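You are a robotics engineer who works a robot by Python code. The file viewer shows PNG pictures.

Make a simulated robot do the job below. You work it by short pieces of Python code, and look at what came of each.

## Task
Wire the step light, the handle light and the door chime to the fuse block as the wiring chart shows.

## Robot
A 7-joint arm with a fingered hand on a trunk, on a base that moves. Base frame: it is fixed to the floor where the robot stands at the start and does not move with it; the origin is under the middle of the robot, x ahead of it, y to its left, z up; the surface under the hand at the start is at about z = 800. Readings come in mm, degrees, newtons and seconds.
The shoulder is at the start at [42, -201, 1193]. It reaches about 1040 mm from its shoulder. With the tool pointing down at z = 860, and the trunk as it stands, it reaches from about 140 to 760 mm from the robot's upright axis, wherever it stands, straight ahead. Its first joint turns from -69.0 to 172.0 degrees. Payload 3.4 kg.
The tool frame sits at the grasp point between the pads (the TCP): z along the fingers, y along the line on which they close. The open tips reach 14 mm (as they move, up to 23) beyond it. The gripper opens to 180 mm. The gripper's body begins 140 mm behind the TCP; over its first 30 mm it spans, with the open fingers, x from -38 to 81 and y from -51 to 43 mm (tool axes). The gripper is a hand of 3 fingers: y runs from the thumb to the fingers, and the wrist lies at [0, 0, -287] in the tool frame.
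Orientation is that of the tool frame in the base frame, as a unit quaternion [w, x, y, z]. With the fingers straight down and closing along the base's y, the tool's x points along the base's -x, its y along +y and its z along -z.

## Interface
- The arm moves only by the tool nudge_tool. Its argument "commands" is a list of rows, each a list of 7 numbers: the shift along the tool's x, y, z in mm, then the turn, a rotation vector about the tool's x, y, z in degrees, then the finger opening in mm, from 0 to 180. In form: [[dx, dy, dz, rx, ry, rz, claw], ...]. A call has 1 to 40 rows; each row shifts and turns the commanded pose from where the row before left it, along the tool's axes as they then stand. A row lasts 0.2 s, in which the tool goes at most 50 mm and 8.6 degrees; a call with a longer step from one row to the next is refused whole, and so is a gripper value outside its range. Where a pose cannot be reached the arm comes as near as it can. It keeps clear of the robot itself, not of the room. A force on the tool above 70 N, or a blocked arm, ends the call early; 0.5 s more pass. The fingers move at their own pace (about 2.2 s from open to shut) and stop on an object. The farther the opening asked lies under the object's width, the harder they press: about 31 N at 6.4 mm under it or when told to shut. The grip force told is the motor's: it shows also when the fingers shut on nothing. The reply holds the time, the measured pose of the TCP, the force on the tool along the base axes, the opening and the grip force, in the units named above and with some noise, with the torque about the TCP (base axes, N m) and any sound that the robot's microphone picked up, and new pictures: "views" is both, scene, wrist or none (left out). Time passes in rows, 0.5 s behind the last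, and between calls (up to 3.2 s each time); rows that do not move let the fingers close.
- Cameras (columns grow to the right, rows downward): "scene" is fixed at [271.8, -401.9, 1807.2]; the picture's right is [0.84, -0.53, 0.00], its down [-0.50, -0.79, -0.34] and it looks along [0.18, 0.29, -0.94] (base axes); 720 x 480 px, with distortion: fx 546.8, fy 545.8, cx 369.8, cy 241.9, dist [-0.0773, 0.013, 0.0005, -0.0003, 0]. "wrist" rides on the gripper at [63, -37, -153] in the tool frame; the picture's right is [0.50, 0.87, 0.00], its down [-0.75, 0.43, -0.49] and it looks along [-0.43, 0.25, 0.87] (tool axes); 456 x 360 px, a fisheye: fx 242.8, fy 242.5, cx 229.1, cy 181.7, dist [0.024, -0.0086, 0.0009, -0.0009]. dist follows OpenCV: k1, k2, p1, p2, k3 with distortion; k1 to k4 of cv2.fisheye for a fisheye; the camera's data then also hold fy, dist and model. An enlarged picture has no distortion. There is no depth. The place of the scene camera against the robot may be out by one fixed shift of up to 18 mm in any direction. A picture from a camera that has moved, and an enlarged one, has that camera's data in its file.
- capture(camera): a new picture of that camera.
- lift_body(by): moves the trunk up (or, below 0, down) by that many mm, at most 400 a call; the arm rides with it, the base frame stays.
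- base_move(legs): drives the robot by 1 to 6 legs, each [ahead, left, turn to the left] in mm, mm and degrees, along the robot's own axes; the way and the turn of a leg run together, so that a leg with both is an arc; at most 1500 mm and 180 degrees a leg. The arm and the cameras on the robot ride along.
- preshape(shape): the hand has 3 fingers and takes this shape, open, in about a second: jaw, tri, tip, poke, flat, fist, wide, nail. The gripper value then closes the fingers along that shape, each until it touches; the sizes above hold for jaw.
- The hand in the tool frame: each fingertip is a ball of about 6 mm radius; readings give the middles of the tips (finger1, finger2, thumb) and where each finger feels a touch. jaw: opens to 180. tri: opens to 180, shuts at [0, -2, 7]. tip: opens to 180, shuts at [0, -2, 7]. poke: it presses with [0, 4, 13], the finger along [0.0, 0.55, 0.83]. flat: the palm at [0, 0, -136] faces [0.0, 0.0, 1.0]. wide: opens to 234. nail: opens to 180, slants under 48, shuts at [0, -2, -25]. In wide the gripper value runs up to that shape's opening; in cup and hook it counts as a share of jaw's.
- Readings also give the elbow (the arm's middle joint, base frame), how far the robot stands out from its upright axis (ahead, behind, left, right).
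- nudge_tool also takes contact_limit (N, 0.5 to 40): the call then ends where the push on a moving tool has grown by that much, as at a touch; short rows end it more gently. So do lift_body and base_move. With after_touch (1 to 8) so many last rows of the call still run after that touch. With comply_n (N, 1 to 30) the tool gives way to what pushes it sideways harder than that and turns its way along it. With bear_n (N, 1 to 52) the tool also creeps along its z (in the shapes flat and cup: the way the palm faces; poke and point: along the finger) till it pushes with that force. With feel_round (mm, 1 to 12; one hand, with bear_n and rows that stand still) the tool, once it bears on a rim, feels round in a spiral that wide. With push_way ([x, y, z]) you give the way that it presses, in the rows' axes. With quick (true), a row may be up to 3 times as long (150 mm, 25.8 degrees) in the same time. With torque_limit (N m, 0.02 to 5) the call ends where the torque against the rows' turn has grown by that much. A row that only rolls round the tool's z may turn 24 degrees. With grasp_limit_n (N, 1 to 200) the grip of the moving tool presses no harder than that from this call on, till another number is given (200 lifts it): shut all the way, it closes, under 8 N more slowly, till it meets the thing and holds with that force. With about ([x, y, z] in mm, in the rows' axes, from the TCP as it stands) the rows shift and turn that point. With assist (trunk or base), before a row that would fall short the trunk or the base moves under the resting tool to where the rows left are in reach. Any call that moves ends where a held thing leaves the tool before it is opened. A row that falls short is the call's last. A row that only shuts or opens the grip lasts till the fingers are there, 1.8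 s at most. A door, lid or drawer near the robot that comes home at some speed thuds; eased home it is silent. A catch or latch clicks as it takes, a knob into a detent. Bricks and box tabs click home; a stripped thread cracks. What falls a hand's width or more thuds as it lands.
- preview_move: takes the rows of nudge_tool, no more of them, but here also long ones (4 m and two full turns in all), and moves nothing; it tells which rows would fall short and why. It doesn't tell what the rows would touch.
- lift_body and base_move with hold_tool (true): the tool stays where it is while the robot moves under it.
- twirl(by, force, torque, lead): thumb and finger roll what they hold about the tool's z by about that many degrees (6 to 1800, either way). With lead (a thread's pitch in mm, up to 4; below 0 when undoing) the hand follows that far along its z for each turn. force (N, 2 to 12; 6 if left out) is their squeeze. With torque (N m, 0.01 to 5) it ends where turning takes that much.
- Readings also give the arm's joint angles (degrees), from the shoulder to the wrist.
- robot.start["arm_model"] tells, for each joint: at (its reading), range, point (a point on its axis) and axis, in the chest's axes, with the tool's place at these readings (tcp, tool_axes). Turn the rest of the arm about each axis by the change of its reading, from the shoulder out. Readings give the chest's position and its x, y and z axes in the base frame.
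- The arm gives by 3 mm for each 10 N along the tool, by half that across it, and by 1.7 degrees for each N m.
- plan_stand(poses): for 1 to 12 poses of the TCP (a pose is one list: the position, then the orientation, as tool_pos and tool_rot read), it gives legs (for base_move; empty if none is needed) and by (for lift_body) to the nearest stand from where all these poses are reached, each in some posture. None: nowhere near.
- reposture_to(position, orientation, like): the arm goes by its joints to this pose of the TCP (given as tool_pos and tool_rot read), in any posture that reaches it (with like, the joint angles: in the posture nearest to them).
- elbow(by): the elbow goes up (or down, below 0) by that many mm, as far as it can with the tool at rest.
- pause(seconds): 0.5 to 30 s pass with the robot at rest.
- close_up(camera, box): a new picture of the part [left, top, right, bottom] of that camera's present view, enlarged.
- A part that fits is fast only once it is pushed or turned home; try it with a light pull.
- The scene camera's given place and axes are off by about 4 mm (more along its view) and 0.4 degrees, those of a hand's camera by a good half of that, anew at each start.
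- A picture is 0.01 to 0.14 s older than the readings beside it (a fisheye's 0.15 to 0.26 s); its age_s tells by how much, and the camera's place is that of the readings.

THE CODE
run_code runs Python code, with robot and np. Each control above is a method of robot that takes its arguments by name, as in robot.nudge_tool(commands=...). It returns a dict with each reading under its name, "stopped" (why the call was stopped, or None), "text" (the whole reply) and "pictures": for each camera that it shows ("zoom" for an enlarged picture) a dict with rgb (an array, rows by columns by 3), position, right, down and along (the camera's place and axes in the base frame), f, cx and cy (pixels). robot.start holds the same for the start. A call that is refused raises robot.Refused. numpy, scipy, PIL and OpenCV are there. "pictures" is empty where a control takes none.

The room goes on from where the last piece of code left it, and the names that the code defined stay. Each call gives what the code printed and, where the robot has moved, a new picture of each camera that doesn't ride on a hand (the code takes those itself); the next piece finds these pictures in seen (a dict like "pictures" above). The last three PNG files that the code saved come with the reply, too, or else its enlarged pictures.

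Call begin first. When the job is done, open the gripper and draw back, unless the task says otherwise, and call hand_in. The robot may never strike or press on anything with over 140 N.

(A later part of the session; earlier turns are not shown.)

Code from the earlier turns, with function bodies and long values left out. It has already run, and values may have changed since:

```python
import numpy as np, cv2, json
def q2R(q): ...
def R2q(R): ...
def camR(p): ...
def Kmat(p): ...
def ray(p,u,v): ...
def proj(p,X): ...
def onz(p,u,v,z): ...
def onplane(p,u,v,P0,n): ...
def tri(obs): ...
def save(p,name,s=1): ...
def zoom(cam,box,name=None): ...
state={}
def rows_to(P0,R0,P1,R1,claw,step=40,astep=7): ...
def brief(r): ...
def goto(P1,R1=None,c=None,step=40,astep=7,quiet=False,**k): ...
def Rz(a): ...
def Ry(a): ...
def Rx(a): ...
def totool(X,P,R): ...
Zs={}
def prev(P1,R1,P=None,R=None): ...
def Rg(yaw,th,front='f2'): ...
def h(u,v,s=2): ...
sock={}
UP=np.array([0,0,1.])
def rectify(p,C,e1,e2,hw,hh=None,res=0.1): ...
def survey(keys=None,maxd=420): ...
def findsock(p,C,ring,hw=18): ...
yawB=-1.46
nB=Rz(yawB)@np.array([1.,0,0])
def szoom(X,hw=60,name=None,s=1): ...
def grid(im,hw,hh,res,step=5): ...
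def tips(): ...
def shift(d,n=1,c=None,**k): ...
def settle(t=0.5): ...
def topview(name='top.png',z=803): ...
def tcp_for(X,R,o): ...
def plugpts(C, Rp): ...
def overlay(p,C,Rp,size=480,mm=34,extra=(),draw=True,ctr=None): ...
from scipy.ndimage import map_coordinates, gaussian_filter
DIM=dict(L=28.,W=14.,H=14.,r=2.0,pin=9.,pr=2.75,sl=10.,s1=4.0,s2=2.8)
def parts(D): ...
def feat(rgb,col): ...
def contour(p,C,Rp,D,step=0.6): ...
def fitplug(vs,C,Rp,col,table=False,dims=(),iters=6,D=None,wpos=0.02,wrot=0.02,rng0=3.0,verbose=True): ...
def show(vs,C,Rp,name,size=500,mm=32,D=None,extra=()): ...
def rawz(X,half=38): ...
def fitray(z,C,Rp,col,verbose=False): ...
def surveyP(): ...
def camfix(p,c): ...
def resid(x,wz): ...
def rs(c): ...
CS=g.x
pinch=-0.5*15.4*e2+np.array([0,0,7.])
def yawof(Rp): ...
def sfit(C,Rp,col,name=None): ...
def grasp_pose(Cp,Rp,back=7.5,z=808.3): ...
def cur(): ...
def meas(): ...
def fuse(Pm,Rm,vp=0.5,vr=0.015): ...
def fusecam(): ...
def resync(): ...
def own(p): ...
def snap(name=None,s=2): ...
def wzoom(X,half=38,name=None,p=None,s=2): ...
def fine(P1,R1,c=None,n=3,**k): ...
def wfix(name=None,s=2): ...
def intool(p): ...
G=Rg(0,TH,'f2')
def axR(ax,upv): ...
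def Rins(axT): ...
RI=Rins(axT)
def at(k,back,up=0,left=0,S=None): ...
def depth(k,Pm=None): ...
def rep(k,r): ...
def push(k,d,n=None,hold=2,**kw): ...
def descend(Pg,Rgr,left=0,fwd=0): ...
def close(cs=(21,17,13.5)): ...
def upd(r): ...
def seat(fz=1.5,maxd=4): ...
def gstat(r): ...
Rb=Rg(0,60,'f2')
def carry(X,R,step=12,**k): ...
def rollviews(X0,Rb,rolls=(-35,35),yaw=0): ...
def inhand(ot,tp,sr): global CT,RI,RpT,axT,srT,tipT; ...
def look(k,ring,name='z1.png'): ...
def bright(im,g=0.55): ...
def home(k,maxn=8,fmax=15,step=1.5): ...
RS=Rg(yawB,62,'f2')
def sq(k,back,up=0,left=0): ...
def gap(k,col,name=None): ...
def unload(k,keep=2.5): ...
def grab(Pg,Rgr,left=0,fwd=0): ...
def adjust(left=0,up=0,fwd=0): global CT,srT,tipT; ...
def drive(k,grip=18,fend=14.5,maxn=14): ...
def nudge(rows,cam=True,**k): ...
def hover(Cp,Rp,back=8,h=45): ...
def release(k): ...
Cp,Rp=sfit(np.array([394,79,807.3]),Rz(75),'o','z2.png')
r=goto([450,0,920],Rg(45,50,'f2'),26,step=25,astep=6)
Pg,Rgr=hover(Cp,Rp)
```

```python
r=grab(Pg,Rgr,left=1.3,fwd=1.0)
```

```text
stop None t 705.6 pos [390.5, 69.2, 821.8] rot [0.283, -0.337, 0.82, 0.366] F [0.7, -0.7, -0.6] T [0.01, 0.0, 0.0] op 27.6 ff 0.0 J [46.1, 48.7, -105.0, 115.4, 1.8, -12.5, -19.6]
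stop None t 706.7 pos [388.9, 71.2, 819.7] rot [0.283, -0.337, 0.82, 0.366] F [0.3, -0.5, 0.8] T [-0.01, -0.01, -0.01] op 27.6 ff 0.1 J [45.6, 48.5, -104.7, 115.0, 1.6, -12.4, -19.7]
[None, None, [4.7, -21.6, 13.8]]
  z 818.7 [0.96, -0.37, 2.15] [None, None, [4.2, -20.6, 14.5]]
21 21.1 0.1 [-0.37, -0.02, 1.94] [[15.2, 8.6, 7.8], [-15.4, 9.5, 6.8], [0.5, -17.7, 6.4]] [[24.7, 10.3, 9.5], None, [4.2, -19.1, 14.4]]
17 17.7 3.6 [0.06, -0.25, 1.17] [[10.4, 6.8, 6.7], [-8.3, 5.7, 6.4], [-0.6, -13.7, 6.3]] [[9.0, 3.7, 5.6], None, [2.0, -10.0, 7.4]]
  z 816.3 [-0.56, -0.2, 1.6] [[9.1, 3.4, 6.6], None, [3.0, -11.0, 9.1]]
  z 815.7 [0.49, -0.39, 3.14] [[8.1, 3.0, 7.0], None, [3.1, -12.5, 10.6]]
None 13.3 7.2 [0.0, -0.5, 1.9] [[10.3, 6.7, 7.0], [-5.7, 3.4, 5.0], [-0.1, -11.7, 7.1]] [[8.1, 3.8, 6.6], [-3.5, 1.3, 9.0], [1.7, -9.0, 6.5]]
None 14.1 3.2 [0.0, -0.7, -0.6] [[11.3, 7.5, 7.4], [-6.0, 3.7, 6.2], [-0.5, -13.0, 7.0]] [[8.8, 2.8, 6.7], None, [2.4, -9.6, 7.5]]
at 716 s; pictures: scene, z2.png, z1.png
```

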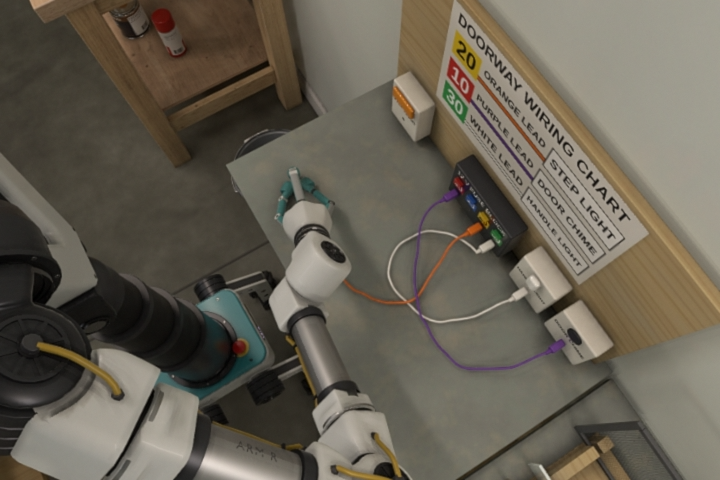

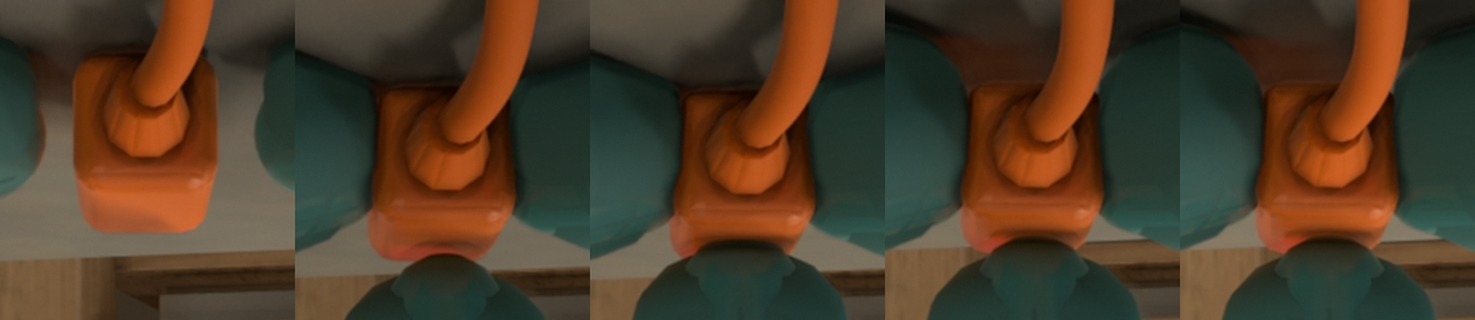

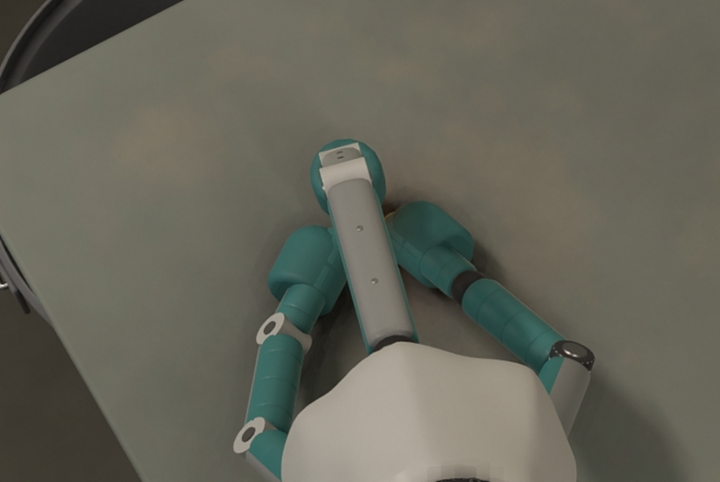

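```python
r=nudge([[0,0,0,0,0,0,0]]*4,grasp_limit_n=9); gstat(r); ims=[wfix()['rgb']]
r=settle(1.5); gstat(r); ims.append(wfix()['rgb'])
r=shift([0,0,14],4); gstat(r); ims.append(wfix()['rgb'])
save(np.hstack([i[100:356,110:346] for i in ims]),'z2.png',1.5)
```

```text
None 12.5 6.3 [-0.8, 0.2, 0.4] [[10.6, 7.5, 6.6], [-4.9, 3.1, 5.9], [-0.5, -13.0, 7.0]] [[8.2, 2.8, 6.8], [-0.9, 0.4, 8.0], [2.1, -8.6, 6.8]]
None 12.5 6.4 [0.4, -0.5, -0.1] [[11.1, 6.1, 6.9], [-4.9, 3.1, 5.9], [-0.5, -13.0, 7.0]] [[9.1, 2.8, 6.2], [-1.1, 0.3, 8.6], [2.1, -9.3, 7.0]]
None 12.5 6.3 [0.8, 0.5, -0.4] [[11.1, 6.1, 6.9], [-4.9, 3.1, 5.9], [-0.5, -13.0, 7.0]] [[9.3, 2.8, 7.8], [-1.2, 0.5, 8.3], [2.2, -9.4, 6.8]]
at 720 s; pictures: scene, z2.png
```

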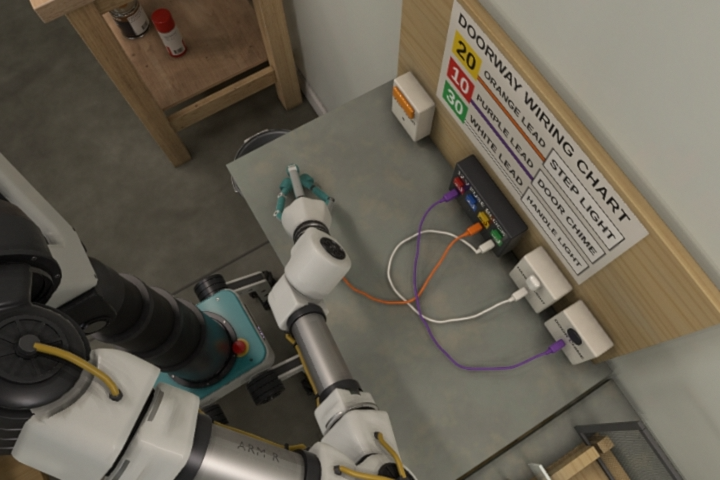

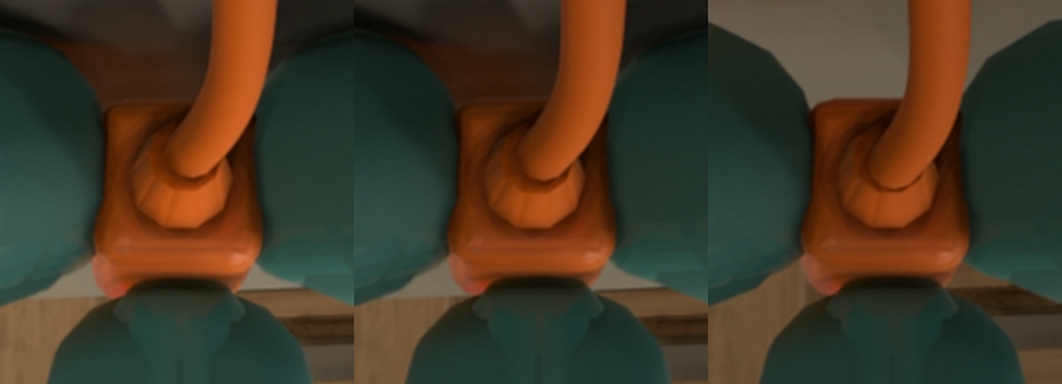

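```python
r=carry([440,85,865],Rg(65,56,'f2'),step=8)
if not r['stopped']: r=carry([535,105,872],Rg(45,58,'f2'),step=7)
if not r['stopped']: r=carry([562,70,885],Rb,step=7)
topview()
if not r['stopped']:
    ot=rollviews(np.array([565,68,885.]),Rb,rolls=(-35,3))
    w2=wfix('z2.png',1.2)
```

```text
None 12.4 6.0 [0.4, 0.3, 0.3] [[9.9, 5.7, 7.1], [-4.9, 3.1, 5.9], [-0.5, -13.0, 7.0]] [[8.5, 3.7, 6.3], [-1.1, 1.3, 8.8], [2.1, -8.6, 6.6]]
  elbow [226.2, -459.4, 1123.6] [46.8, 47.2, -99.3, 120.0, 0.8, -23.7, -11.2]
None 13.0 6.5 [0.2, -0.9, 0.0] [[9.9, 7.2, 7.2], [-5.6, 4.0, 4.6], [-0.5, -13.0, 7.0]] [[8.3, 4.0, 7.1], [-1.8, 2.2, 8.1], [2.7, -8.8, 6.4]]
  elbow [222.7, -398.2, 1062.6] [37.5, 35.6, -85.7, 111.9, -8.4, -39.5, 0.2]
None 13.2 6.7 [-0.3, 0.6, -0.9] [[9.9, 7.2, 7.2], [-5.6, 4.0, 4.6], [-0.5, -13.0, 7.0]] [[8.3, 3.6, 7.0], [-1.8, 0.5, 7.9], [1.7, -8.9, 7.0]]
  elbow [187.5, -261.9, 984.7] [25.2, 13.6, -77.0, 102.3, -31.9, -82.2, 20.0]
every row is in reach
fine 1 [-0.12  0.48 -0.25] None elbow [224.1, -191.6, 997.9] F [0.8, 1.0, 0.1]
every row is in reach
fine 1 [0.1  0.12 0.19] None elbow [183.7, -266.4, 983.1] F [-1.8, -0.2, 0.4]
at 735 s; pictures: scene, top.png, z1.png, z2.png
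```

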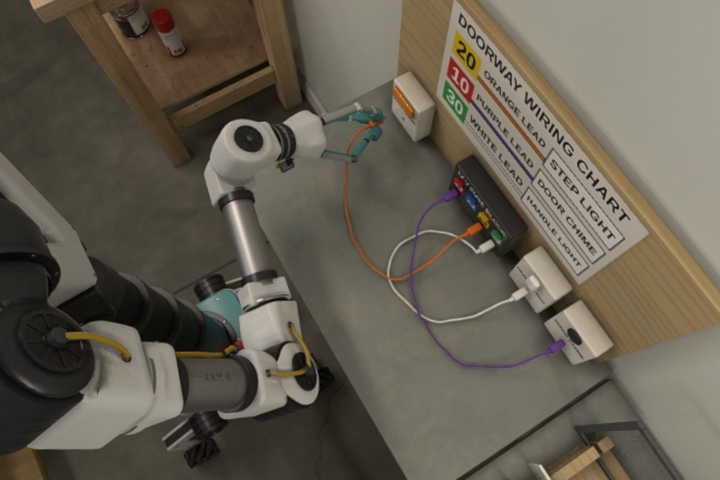

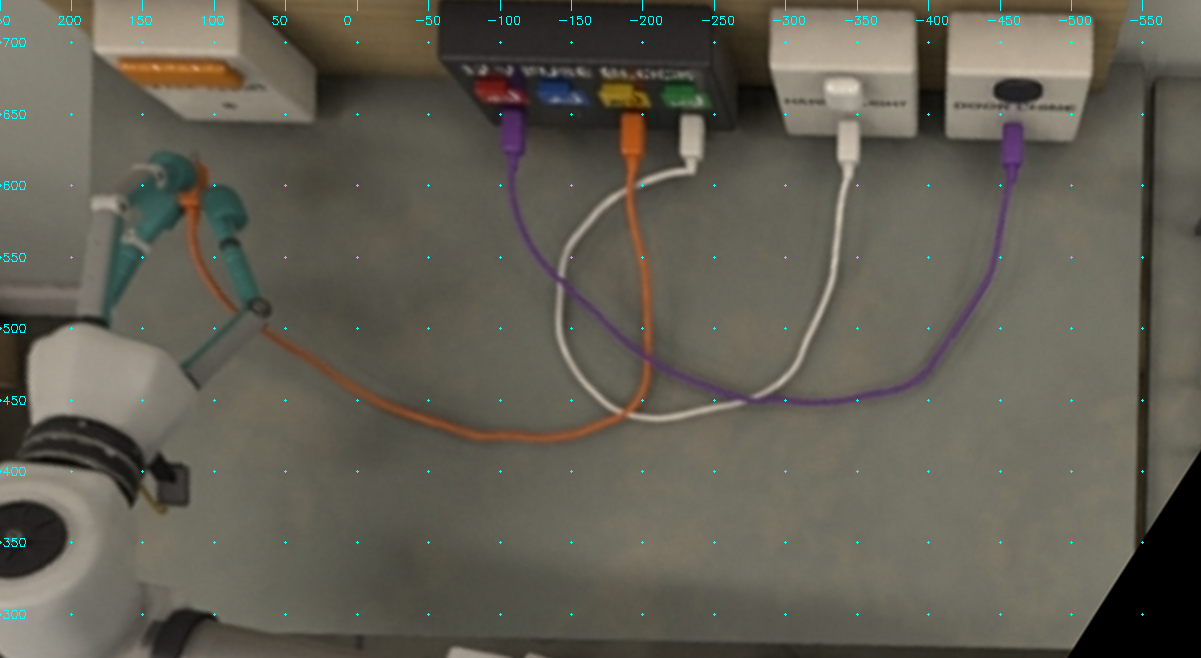

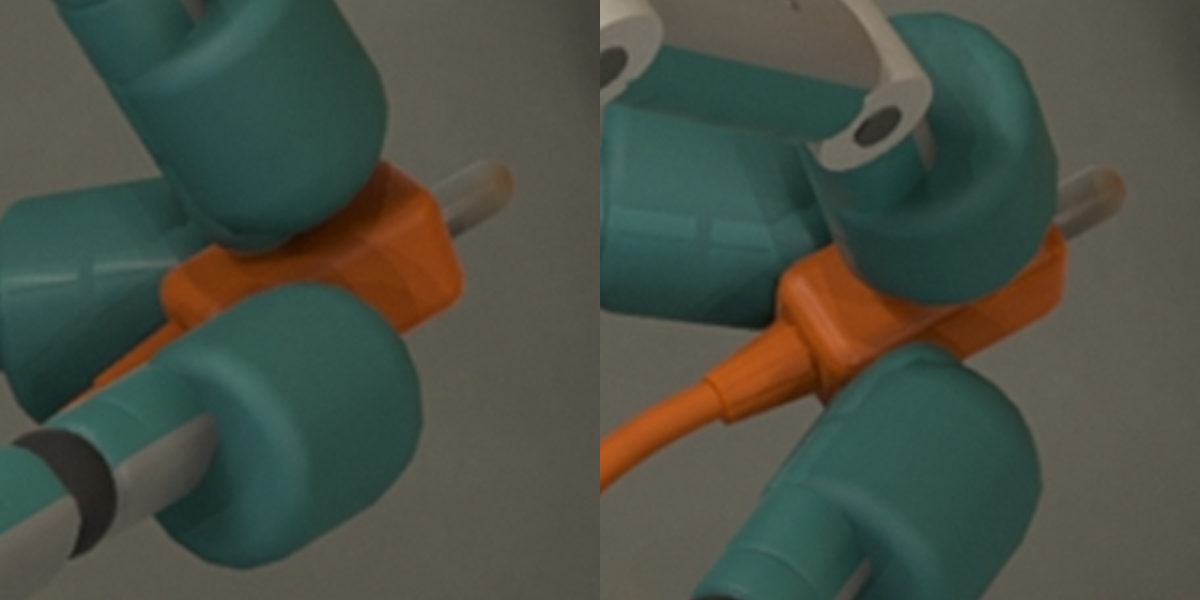

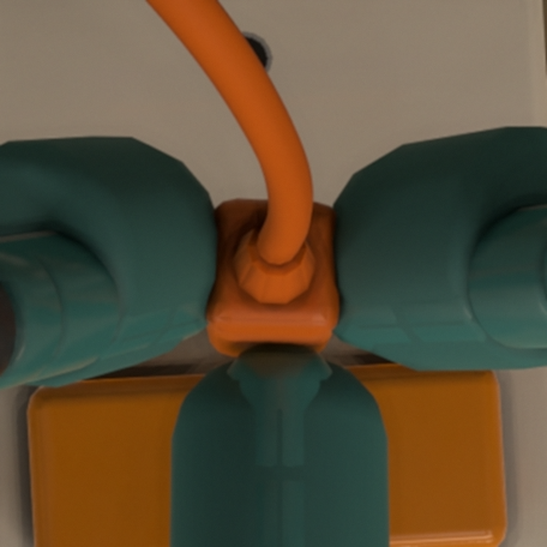

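```python
inhand(ot,[(511,175),(523,181)],[(107,404),(114,399)])
r=goto(at('step',30,28,-8),RI,step=8,astep=4); gstat(r)
r=fine(at('step',10,21,-9),RI,step=8,contact_limit=3); gstat(r)
w,b=look('step',False)
```

```text
err [0.21 0.21] [0.25 0.25] len 47.7 tip [33.51 -1.01 -1.85] sr [-14.12   0.16   0.97] pitch -3.4 yaw -1.4
stop None t 735.9 pos [573.3, 62.1, 881.3] rot [0.471, 0.227, 0.843, 0.125] F [0.2, 0.1, -0.4] T [0.0, -0.05, 0.0] op 12.6 ff 5.8 J [25.4, 14.1, -75.3, 100.7, -29.3, -79.8, 19.4]
None 12.6 5.8 [0.2, 0.1, -0.4] [[9.9, 7.2, 7.2], [-4.9, 3.1, 5.8], [-0.5, -13.0, 7.0]] [[7.7, 3.3, 6.6], [-1.3, 2.2, 8.4], [2.2, -9.6, 6.6]]
fine 2 [-0.2   0.02 -0.19] None elbow [200.0, -263.5, 989.3] F [-0.2, 0.5, -0.6]
None 14.4 6.7 [-0.2, 0.5, -0.6] [[10.4, 6.7, 5.8], [-4.9, 3.9, 5.1], [0.7, -12.3, 6.2]] [[8.3, 3.2, 5.9], [-0.8, 1.2, 8.3], [1.3, -9.0, 7.6]]
socket seen [0.01 0.5  1.2 ] 0.62
at 738 s; pictures: scene, z1.png
```

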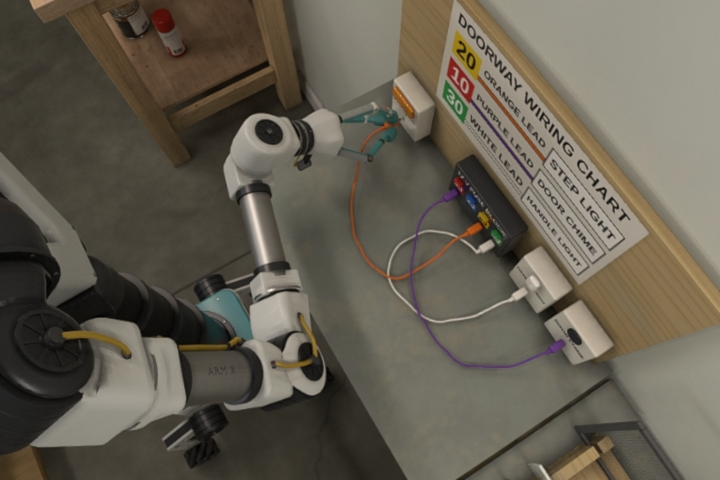

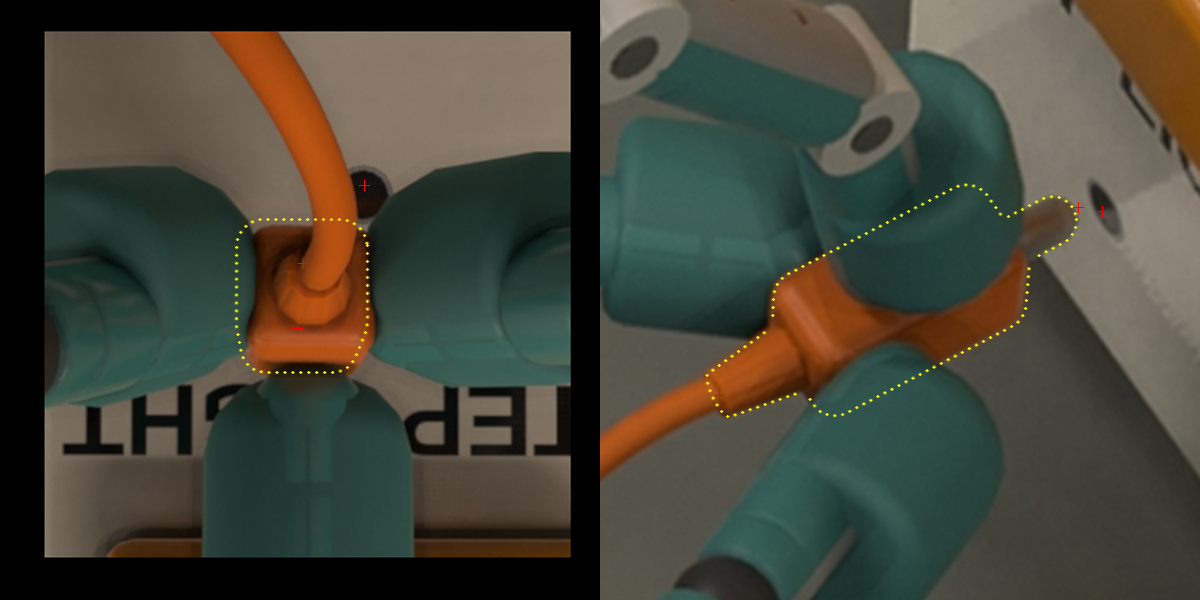

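```python
adjust(left=0.1,up=-1.0,fwd=-0.3)
r=fine(at('step',3,0),RI,step=4,contact_limit=3); rep('step',r)
w0=wfix()
r=push('step',4,hold=3,contact_limit=4)
r=push('step',2.5,hold=3,contact_limit=4)
w,b=look('step',False)
save(np.hstack([w0['rgb'],w['rgb'],overlay(b,sock['step']-6*nB,Rp,456,16,draw=False)['rgb']]),'z2.png')
```

```text
fine 2 [-0.27  0.11 -0.13] None elbow [200.4, -252.8, 988.4] F [0.2, -0.6, -0.4]
in,left,up est [-3.27  0.09 -0.11] meas [-4.54 -0.02 -0.05] F [0.2, -0.6, -0.4] T [-0.02, 0.0, -0.01] ff 6.7 | None | []
in,left,up est [ 0.87 -0.02 -0.21] meas [ 1.98 -0.65 -0.05] F [-1.2, -0.3, 0.06] T [0.02, 0.01, 0.04] ff 6.4 | None | []
in,left,up est [ 3.31 -0.04 -0.15] meas [ 2.77 -0.23  0.25] F [-2.43, 0.19, 0.25] T [0.0, 0.03, 0.0] ff 9.2 | None | []
socket seen [-0.15 -5.8  -7.  ] 0.5
at 745 s; pictures: scene, z1.png, z2.png
```

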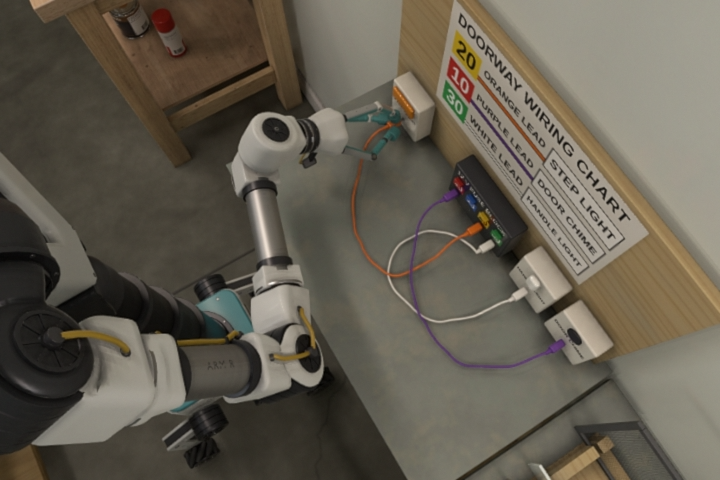

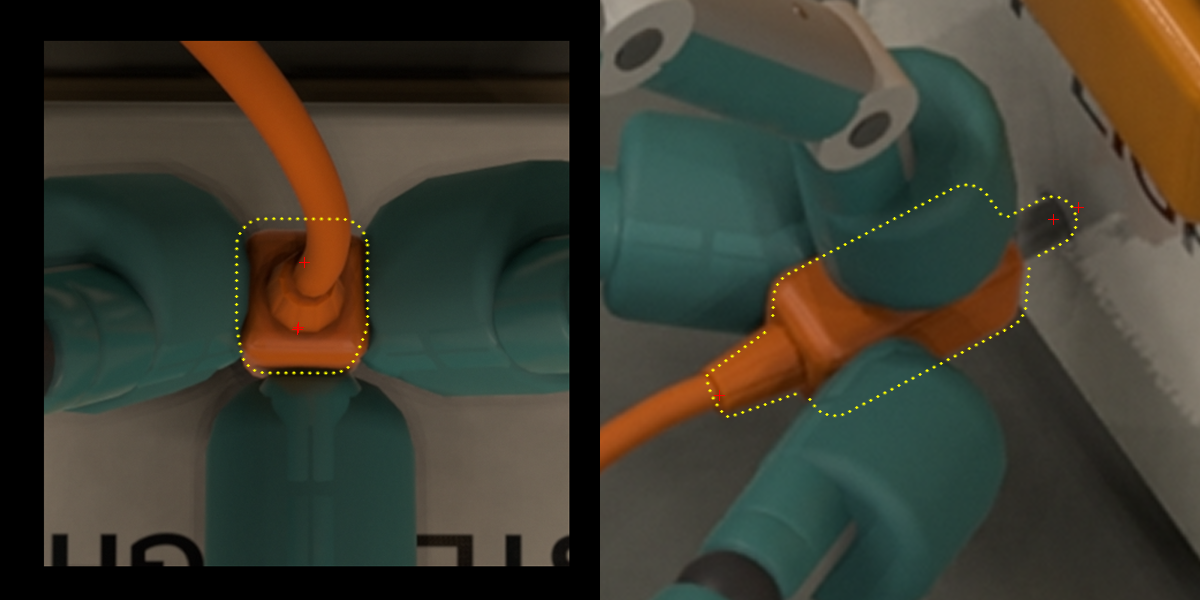

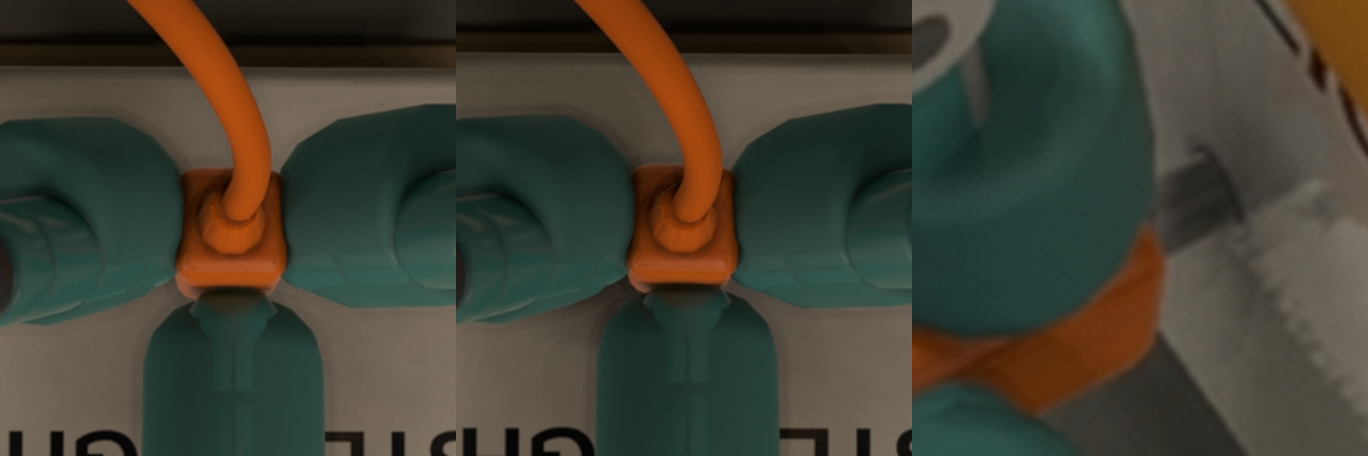

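```python
print(drive('step'))
```

```text
in,left,up est [ 4.31 -0.04 -0.15] meas [ 4.59 -0.74  3.06] F [-2.94, -0.25, 1.1] T [0.03, 0.01, -0.05] ff 18.1 | None | []
in,left,up est [ 5.81 -0.08 -0.09] meas [ 5.56 -0.9   2.45] F [-5.04, -0.62, 1.72] T [-0.01, 0.02, -0.03] ff 18.1 | None | []
in,left,up est [ 7.32 -0.17 -0.02] meas [ 6.86 -0.97  1.35] F [-5.55, -0.03, 2.11] T [0.01, 0.02, 0.01] ff 18.8 | None | []
in,left,up est [ 8.82 -0.18  0.09] meas [ 6.34 -0.18  2.15] F [-7.25, -0.51, 1.95] T [-0.01, 0.04, -0.01] ff 17.8 | None | []
in,left,up est [10.32 -0.25  0.11] meas [6.69 0.28 0.93] F [-9.22, -0.66, 2.28] T [0.0, 0.06, -0.07] ff 17.9 | None | []
in,left,up est [11.82 -0.35  0.1 ] meas [8.27 1.02 0.43] F [-10.06, -1.12, 2.56] T [-0.08, 0.02, -0.07] ff 18.2 | None | []
in,left,up est [13.33 -0.52  0.11] meas [8.79 0.88 0.66] F [-11.08, -0.69, 2.67] T [0.0, 0.06, -0.01] ff 18.1 | None | []
in,left,up est [14.83 -0.62  0.09] meas [11.59  1.15  1.06] F [-8.9, -0.8, 1.92] T [-0.04, 0.05, -0.02] ff 18.0 | None | ['heard: snap']
in,left,up est [16.33 -0.74  0.05] meas [11.96  1.02  1.29] F [-8.82, -0.75, 0.84] T [-0.06, 0.08, -0.04] ff 18.2 | None | []
in,left,up est [17.83 -0.85 -0.16] meas [11.21  0.04  1.36] F [-12.25, -0.37, 2.48] T [-0.06, 0.05, -0.03] ff 17.9 | None | []
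in,left,up est [19.34 -0.91 -0.24] meas [11.39  0.19  1.42] F [-14.26, -0.84, 2.62] T [-0.04, 0.02, -0.05] ff 17.9 | None | []
in,left,up est [20.84 -1.04 -0.39] meas [11.6   0.25  1.44] F [-16.08, -1.02, 2.63] T [-0.04, 0.06, -0.04] ff 17.9 | None | []
None 15.6 17.9 [-16.4, -1.1, 2.8] [[9.5, 4.1, 6.0], [-3.0, 0.4, 3.9], [0.1, -12.8, 5.8]] [[8.7, 2.6, 6.1], [-2.5, -1.0, 11.0], [2.6, -10.0, 5.9]]
5
at 765 s; pictures: scene, z1.png, z2.png
```

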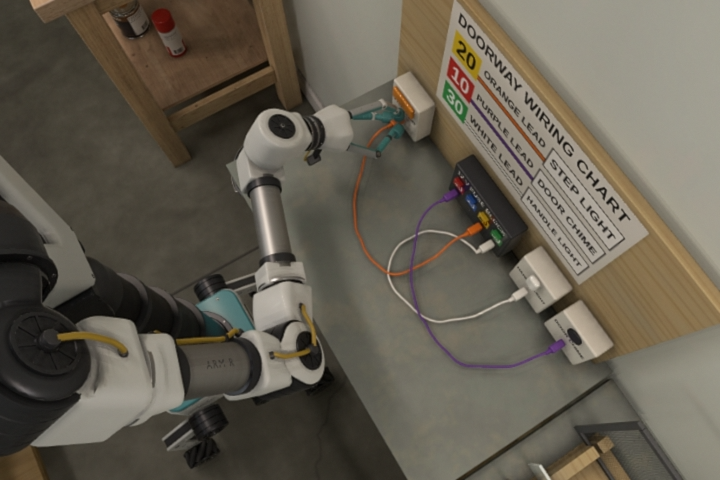

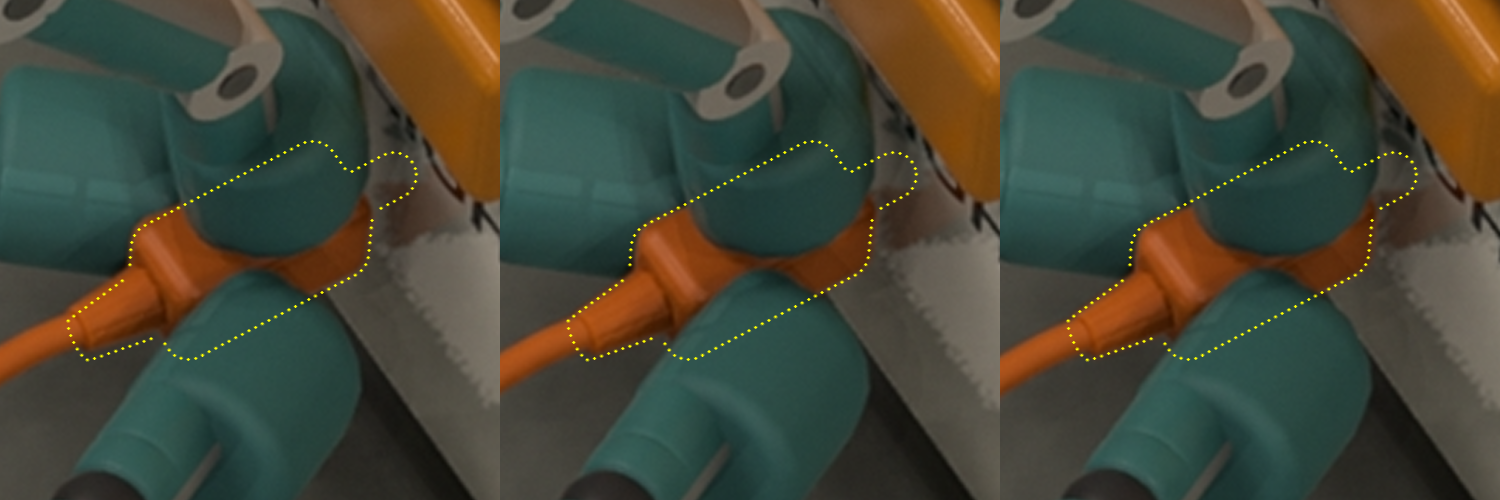

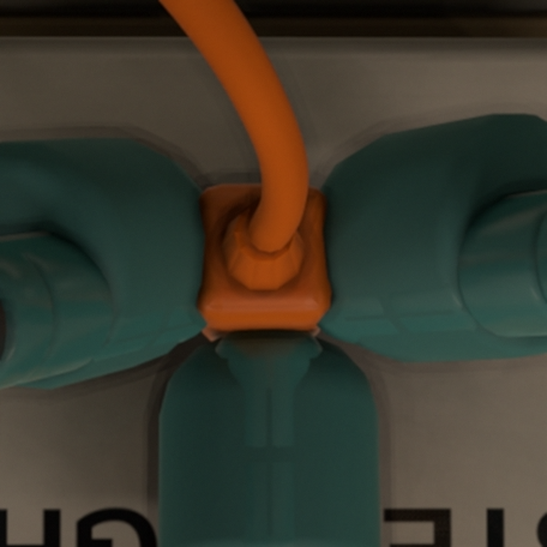

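```python
r=unload('step',keep=1.5)
release('step')
```

```text
in,left,up est [17.35 -1.38  0.01] meas [11.12 -0.03  1.49] F [-10.08, 0.04, 0.27] T [-0.01, 0.03, -0.03] ff 17.6 | None | []
in,left,up est [13.92 -1.46  0.05] meas [10.72  0.01  1.2 ] F [-5.98, -0.73, 1.77] T [0.0, -0.02, -0.05] ff 18.2 | None | []
in,left,up est [12.13 -1.69  0.32] meas [10.41  0.61  1.1 ] F [-2.98, 0.38, -0.4] T [0.0, -0.03, -0.03] ff 18.3 | None | []
in,left,up est [11.15 -1.05  0.51] meas [10.23  0.3   1.12] F [-1.63, 2.13, -0.64] T [0.01, -0.03, 0.02] ff 17.9 | None | []
in,left,up est [11.04 -0.31  0.54] meas [10.9   0.33  0.94] F [-1.14, 0.95, -0.73] T [-0.02, -0.01, 0.02] ff 12.5 | None | []
stop None t 773.8 pos [616.5, 66.9, 856.5] rot [0.473, 0.227, 0.842, 0.124] F [0.7, -0.2, 0.1] T [-0.01, 0.02, 0.02] op 21.1 ff 0.1 J [28.5, 12.1, -75.3, 91.1, -27.7, -73.6, 22.4]
[None, None, [3.1, -10.6, 5.8]] [[11.3, 8.2, 6.2], [-6.1, 3.2, 4.5], [-0.2, -15.3, 5.4]]
stop None t 775.0 pos [604.1, 66.9, 858.3] rot [0.473, 0.226, 0.842, 0.125] F [-0.3, 0.2, 0.4] T [0.02, 0.01, 0.01] op 24.8 ff 0.0 J [27.5, 12.5, -75.5, 93.1, -28.5, -74.9, 22.0]
None []
None [-0.5, 0.5, 0.4] None
None [-0.4, -0.2, 0.1] None
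None [0.0, 0.5, 0.3] None
at 779 s; pictures: scene, z1.png, z2.png
```

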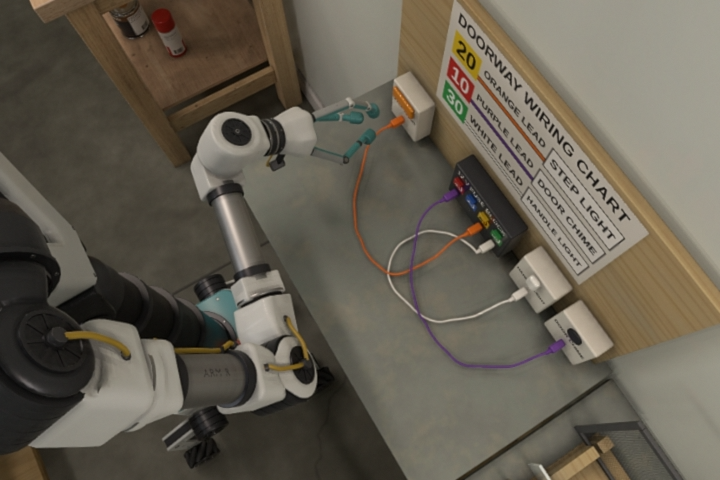

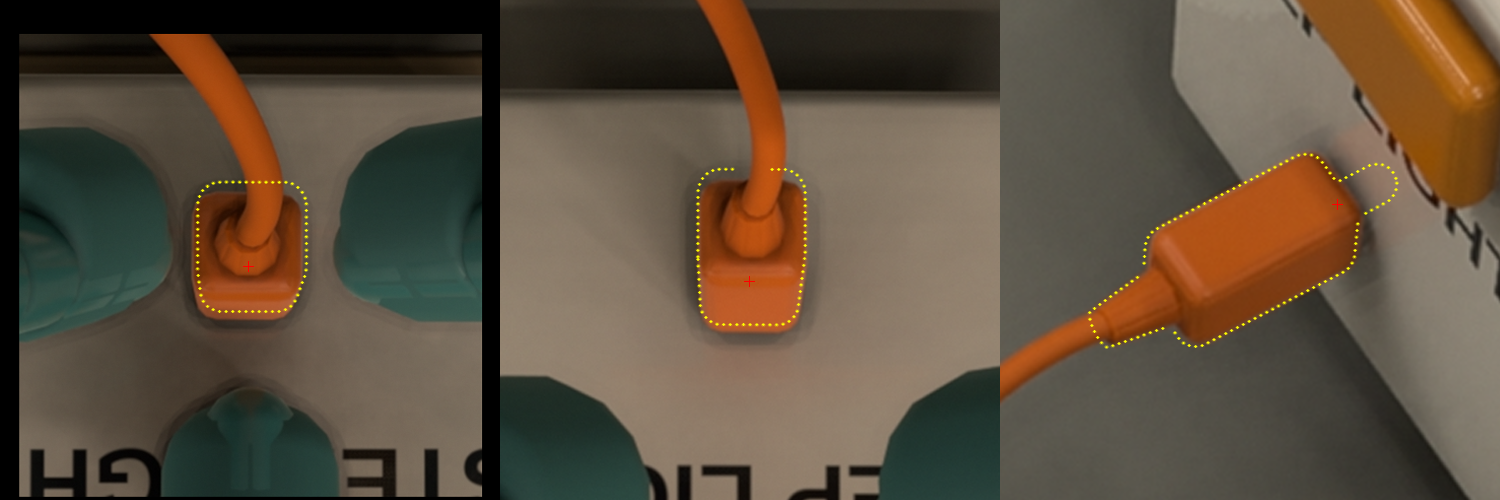

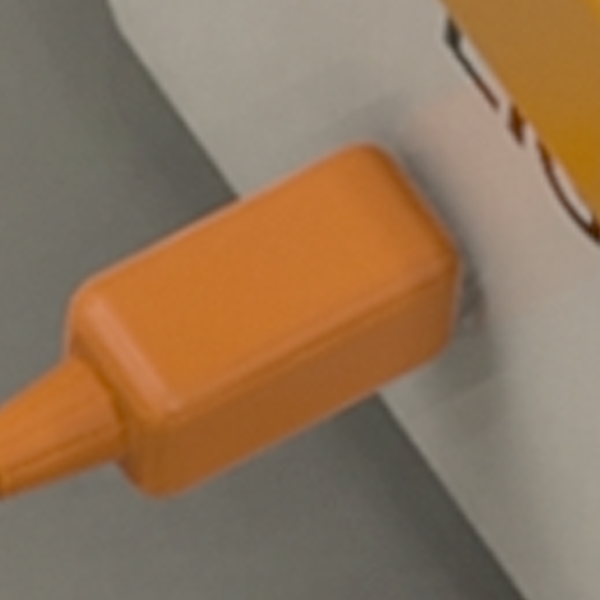

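```python
r=goto([470,20,980],Rg(10,40,'f2'),60,step=25); print(r['elbow'])
src={'10':'fuse','20':'fuse','30':'fuse','step':'step','handle':'handle','chime':'chime'}
colk={'10':'p','20':'o','30':'w','step':'o','handle':'w','chime':'p'}
def seating():
    ims=[]
    for k in ['step','10','20','30','handle','chime']:
        X,s,_,_=findsock(camfix(Zs[src[k]],CS),sock[k],k.isdigit(),10)
        b=szoom(sock[k]-15*nB,60); f_,teal=feat(b['rgb'],colk[k]); best=[]
        for g_ in np.arange(-2,3.01,.1):
            C=X-(14+g_)*nB; cs,ppm=contour(b,C,Rz(yawB),DIM,0.8)
            ad=proj(b,C+nB)-proj(b,C); ad/=np.linalg.norm(ad)
            cs=[c for c in cs if c[0]==0 and abs(c[5]@ad)>0.6]
            Q=np.array([c[4] for c in cs]); N=np.array([c[5] for c in cs])
            gg=map_coordinates(f_,(Q-.35*ppm*N)[:,::-1].T,order=1)-map_coordinates(f_,(Q+.35*ppm*N)[:,::-1].T,order=1)
            fr=(N@ad)>0
            best.append((g_,gg[fr].mean(),gg[~fr].mean()))
        best=np.array(best); print(k,'socket score',round(s,2),'gap by front edge',round(best[best[:,1].argmax(),0],1),'by rear edge',round(best[best[:,2].argmax(),0],1))
        o=overlay(b,X-14*nB,Rp,440,26,draw=False); im=o['rgb'].copy()
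        for c in contour(o,X-14*nB,Rz(yawB),DIM,1.2)[0]:
            if c[0]<2: cv2.circle(im,(int(c[4][0]*16),int(c[4][1]*16)),12,(255,255,0),-1,cv2.LINE_AA,4)
        ims.append(im)
    save(np.vstack([np.hstack(ims[:3]),np.hstack(ims[3:])]),'z1.png')
seating()
topview()
```

```text
stop None t 781.1 pos [470.1, 19.1, 978.4] rot [0.32, 0.16, 0.926, 0.118] F [-0.1, -0.1, 0.5] T [0.03, 0.01, 0.0] op 59.8 ff 0.1 J [26.5, 19.0, -66.7, 134.6, -2.7, -105.8, -1.3]
[197.8, -296.5, 997.5]
step socket score 0.99 gap by front edge 0.0 by rear edge -0.6
10 socket score 0.9 gap by front edge -0.5 by rear edge -0.9
20 socket score 0.91 gap by front edge -0.7 by rear edge -0.2
30 socket score 0.91 gap by front edge -0.2 by rear edge -0.2
handle socket score 0.99 gap by front edge 0.7 by rear edge 0.2
chime socket score 0.99 gap by front edge 0.1 by rear edge -0.8
at 781 s; pictures: scene, z1.png, top.png
```

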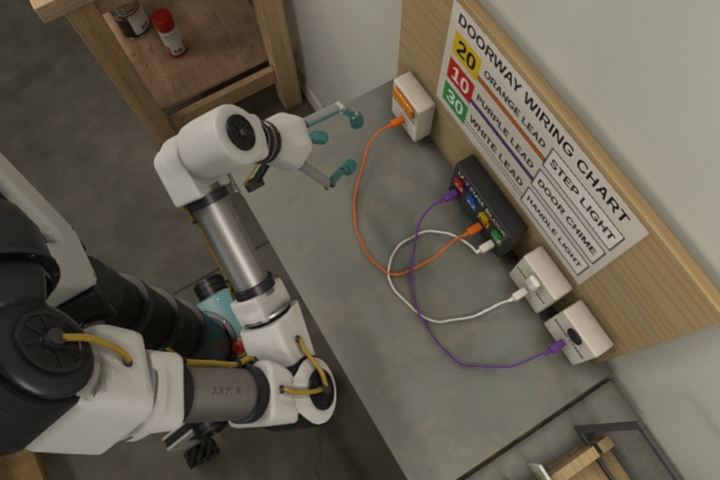

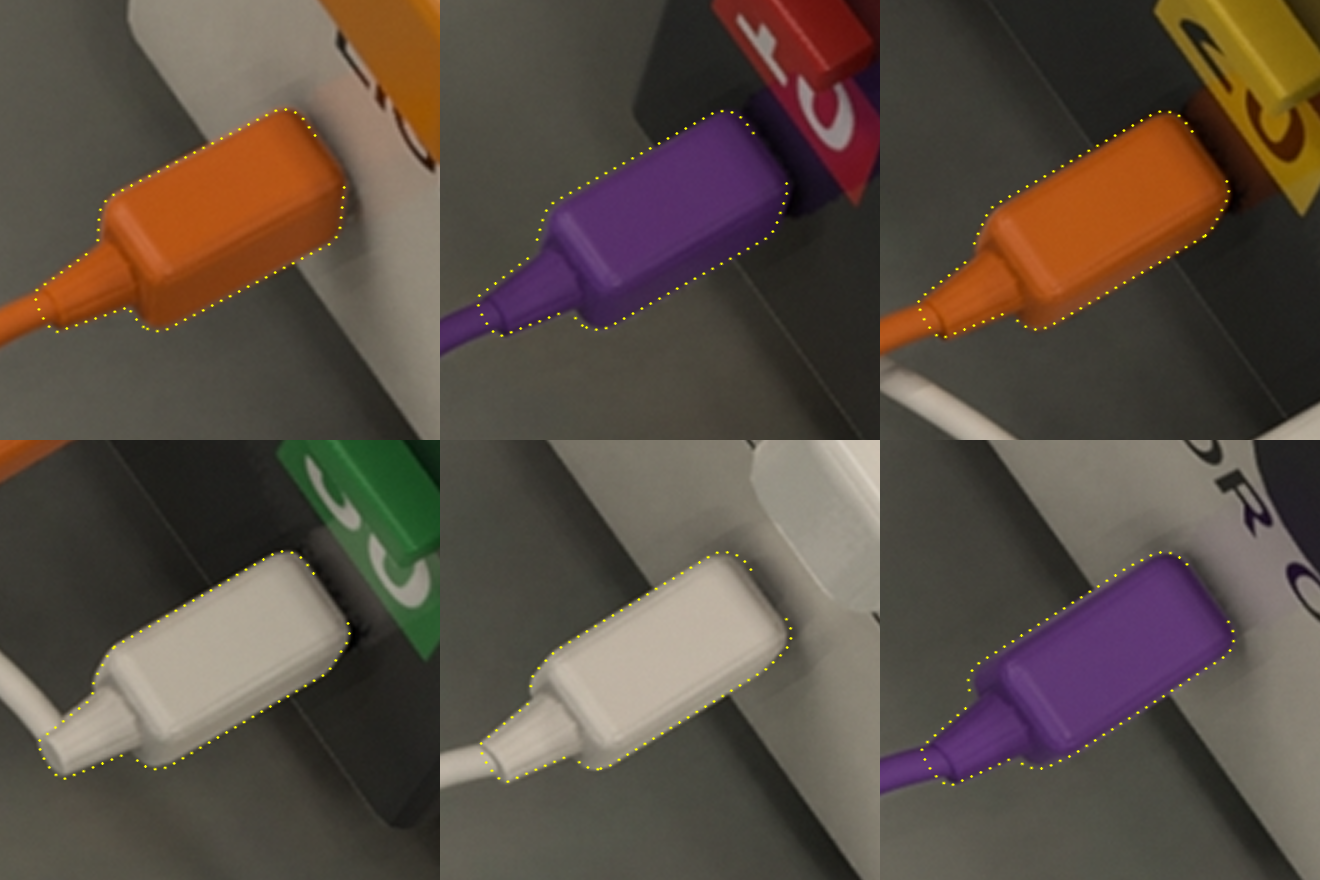

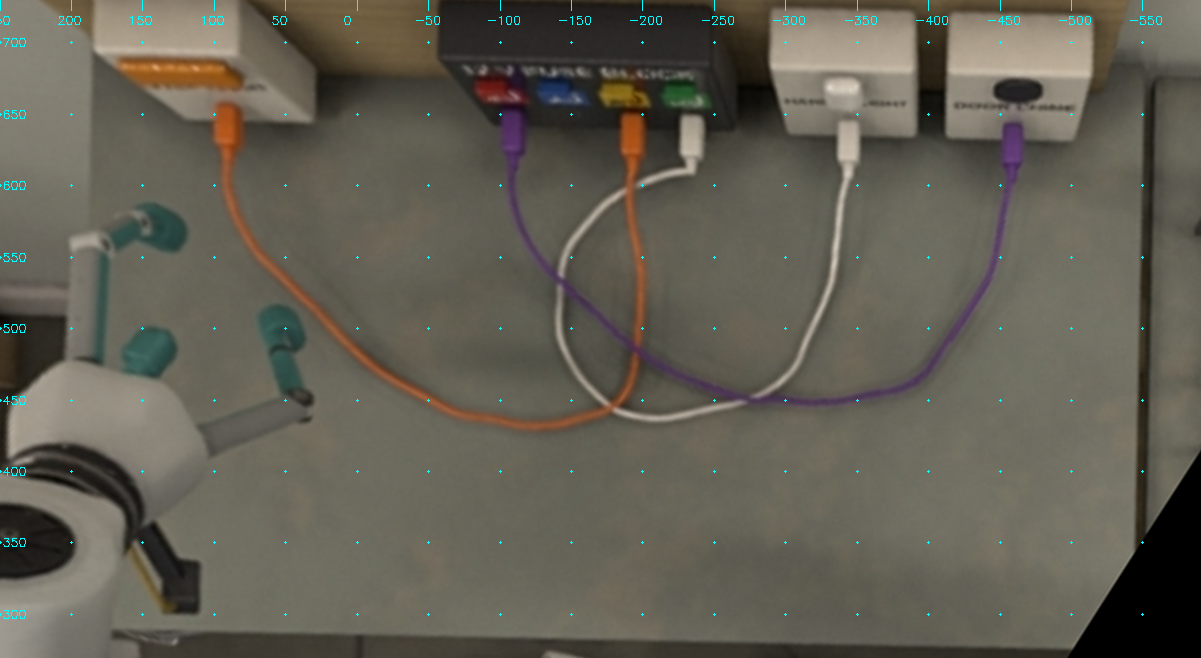

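```python
tipT=pinch+RS.T@(31*nB); srT=pinch+RS.T@(-16*nB); axT=RS.T@nB; RpT=axR(axT,G.T@UP); CT=srT+24*axT
r=upd(robot.elbow(by=90)); resync(); print(r['elbow'])
prev(sq('handle',75,70),RS)
r=goto([500,-250,950],Rg(0,52,'f2'),26,step=25)
r=goto(sq('handle',70,60,0.3),RS,26,step=20); print(r['elbow'])
r=goto(sq('handle',48,14,0.3),RS,26,step=8,contact_limit=3)
r=fine(sq('handle',41,-1.0,0.3),RS,26,step=3,contact_limit=3)
r=nudge([[0,0,0,0,0,0,13]]*2,grasp_limit_n=200); gstat(r)
w=wfix(); b=szoom(sock['handle']-15*nB,60); P,R=cur()
show([w,b],sock['handle']-14*nB,Rz(yawB),'z1.png',600,34,extra=[P+R@pinch])
```

```text
[283.4, -355.7, 1089.9]
every row is in reach
stop None t 785.4 pos [500.9, -250.6, 949.9] rot [0.423, 0.233, 0.868, 0.112] F [-0.2, -0.1, 0.3] T [0.0, 0.03, -0.01] op 26.2 ff 0.0 J [33.6, 72.0, -82.5, 137.5, -12.9, -65.7, 32.9]
stop None t 787.9 pos [557.3, -344.9, 917.1] rot [0.501, 0.232, 0.824, 0.128] F [0.8, -0.1, 0.0] T [0.02, 0.0, -0.03] op 26.2 ff 0.2 J [30.1, 76.2, -81.3, 117.1, -34.2, -46.7, 53.8]
[86.9, -566.4, 1220.6]
stop None t 790.5 pos [577.1, -346.4, 869.3] rot [0.501, 0.232, 0.824, 0.128] F [0.5, 0.1, 0.4] T [0.0, -0.01, -0.01] op 26.2 ff 0.1 J [28.6, 70.4, -80.5, 107.7, -38.0, -43.9, 57.0]
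fine 2 [0.04 0.06 0.06] None elbow [108.1, -546.3, 1178.7] F [0.1, 0.3, -0.8]
None 12.1 0.0 [0.3, 0.8, -0.5] [[10.7, 6.0, 6.1], [-11.0, 5.7, 7.8], [-0.4, -12.9, 8.1]] None
at 794 s; pictures: scene, z1.png
```

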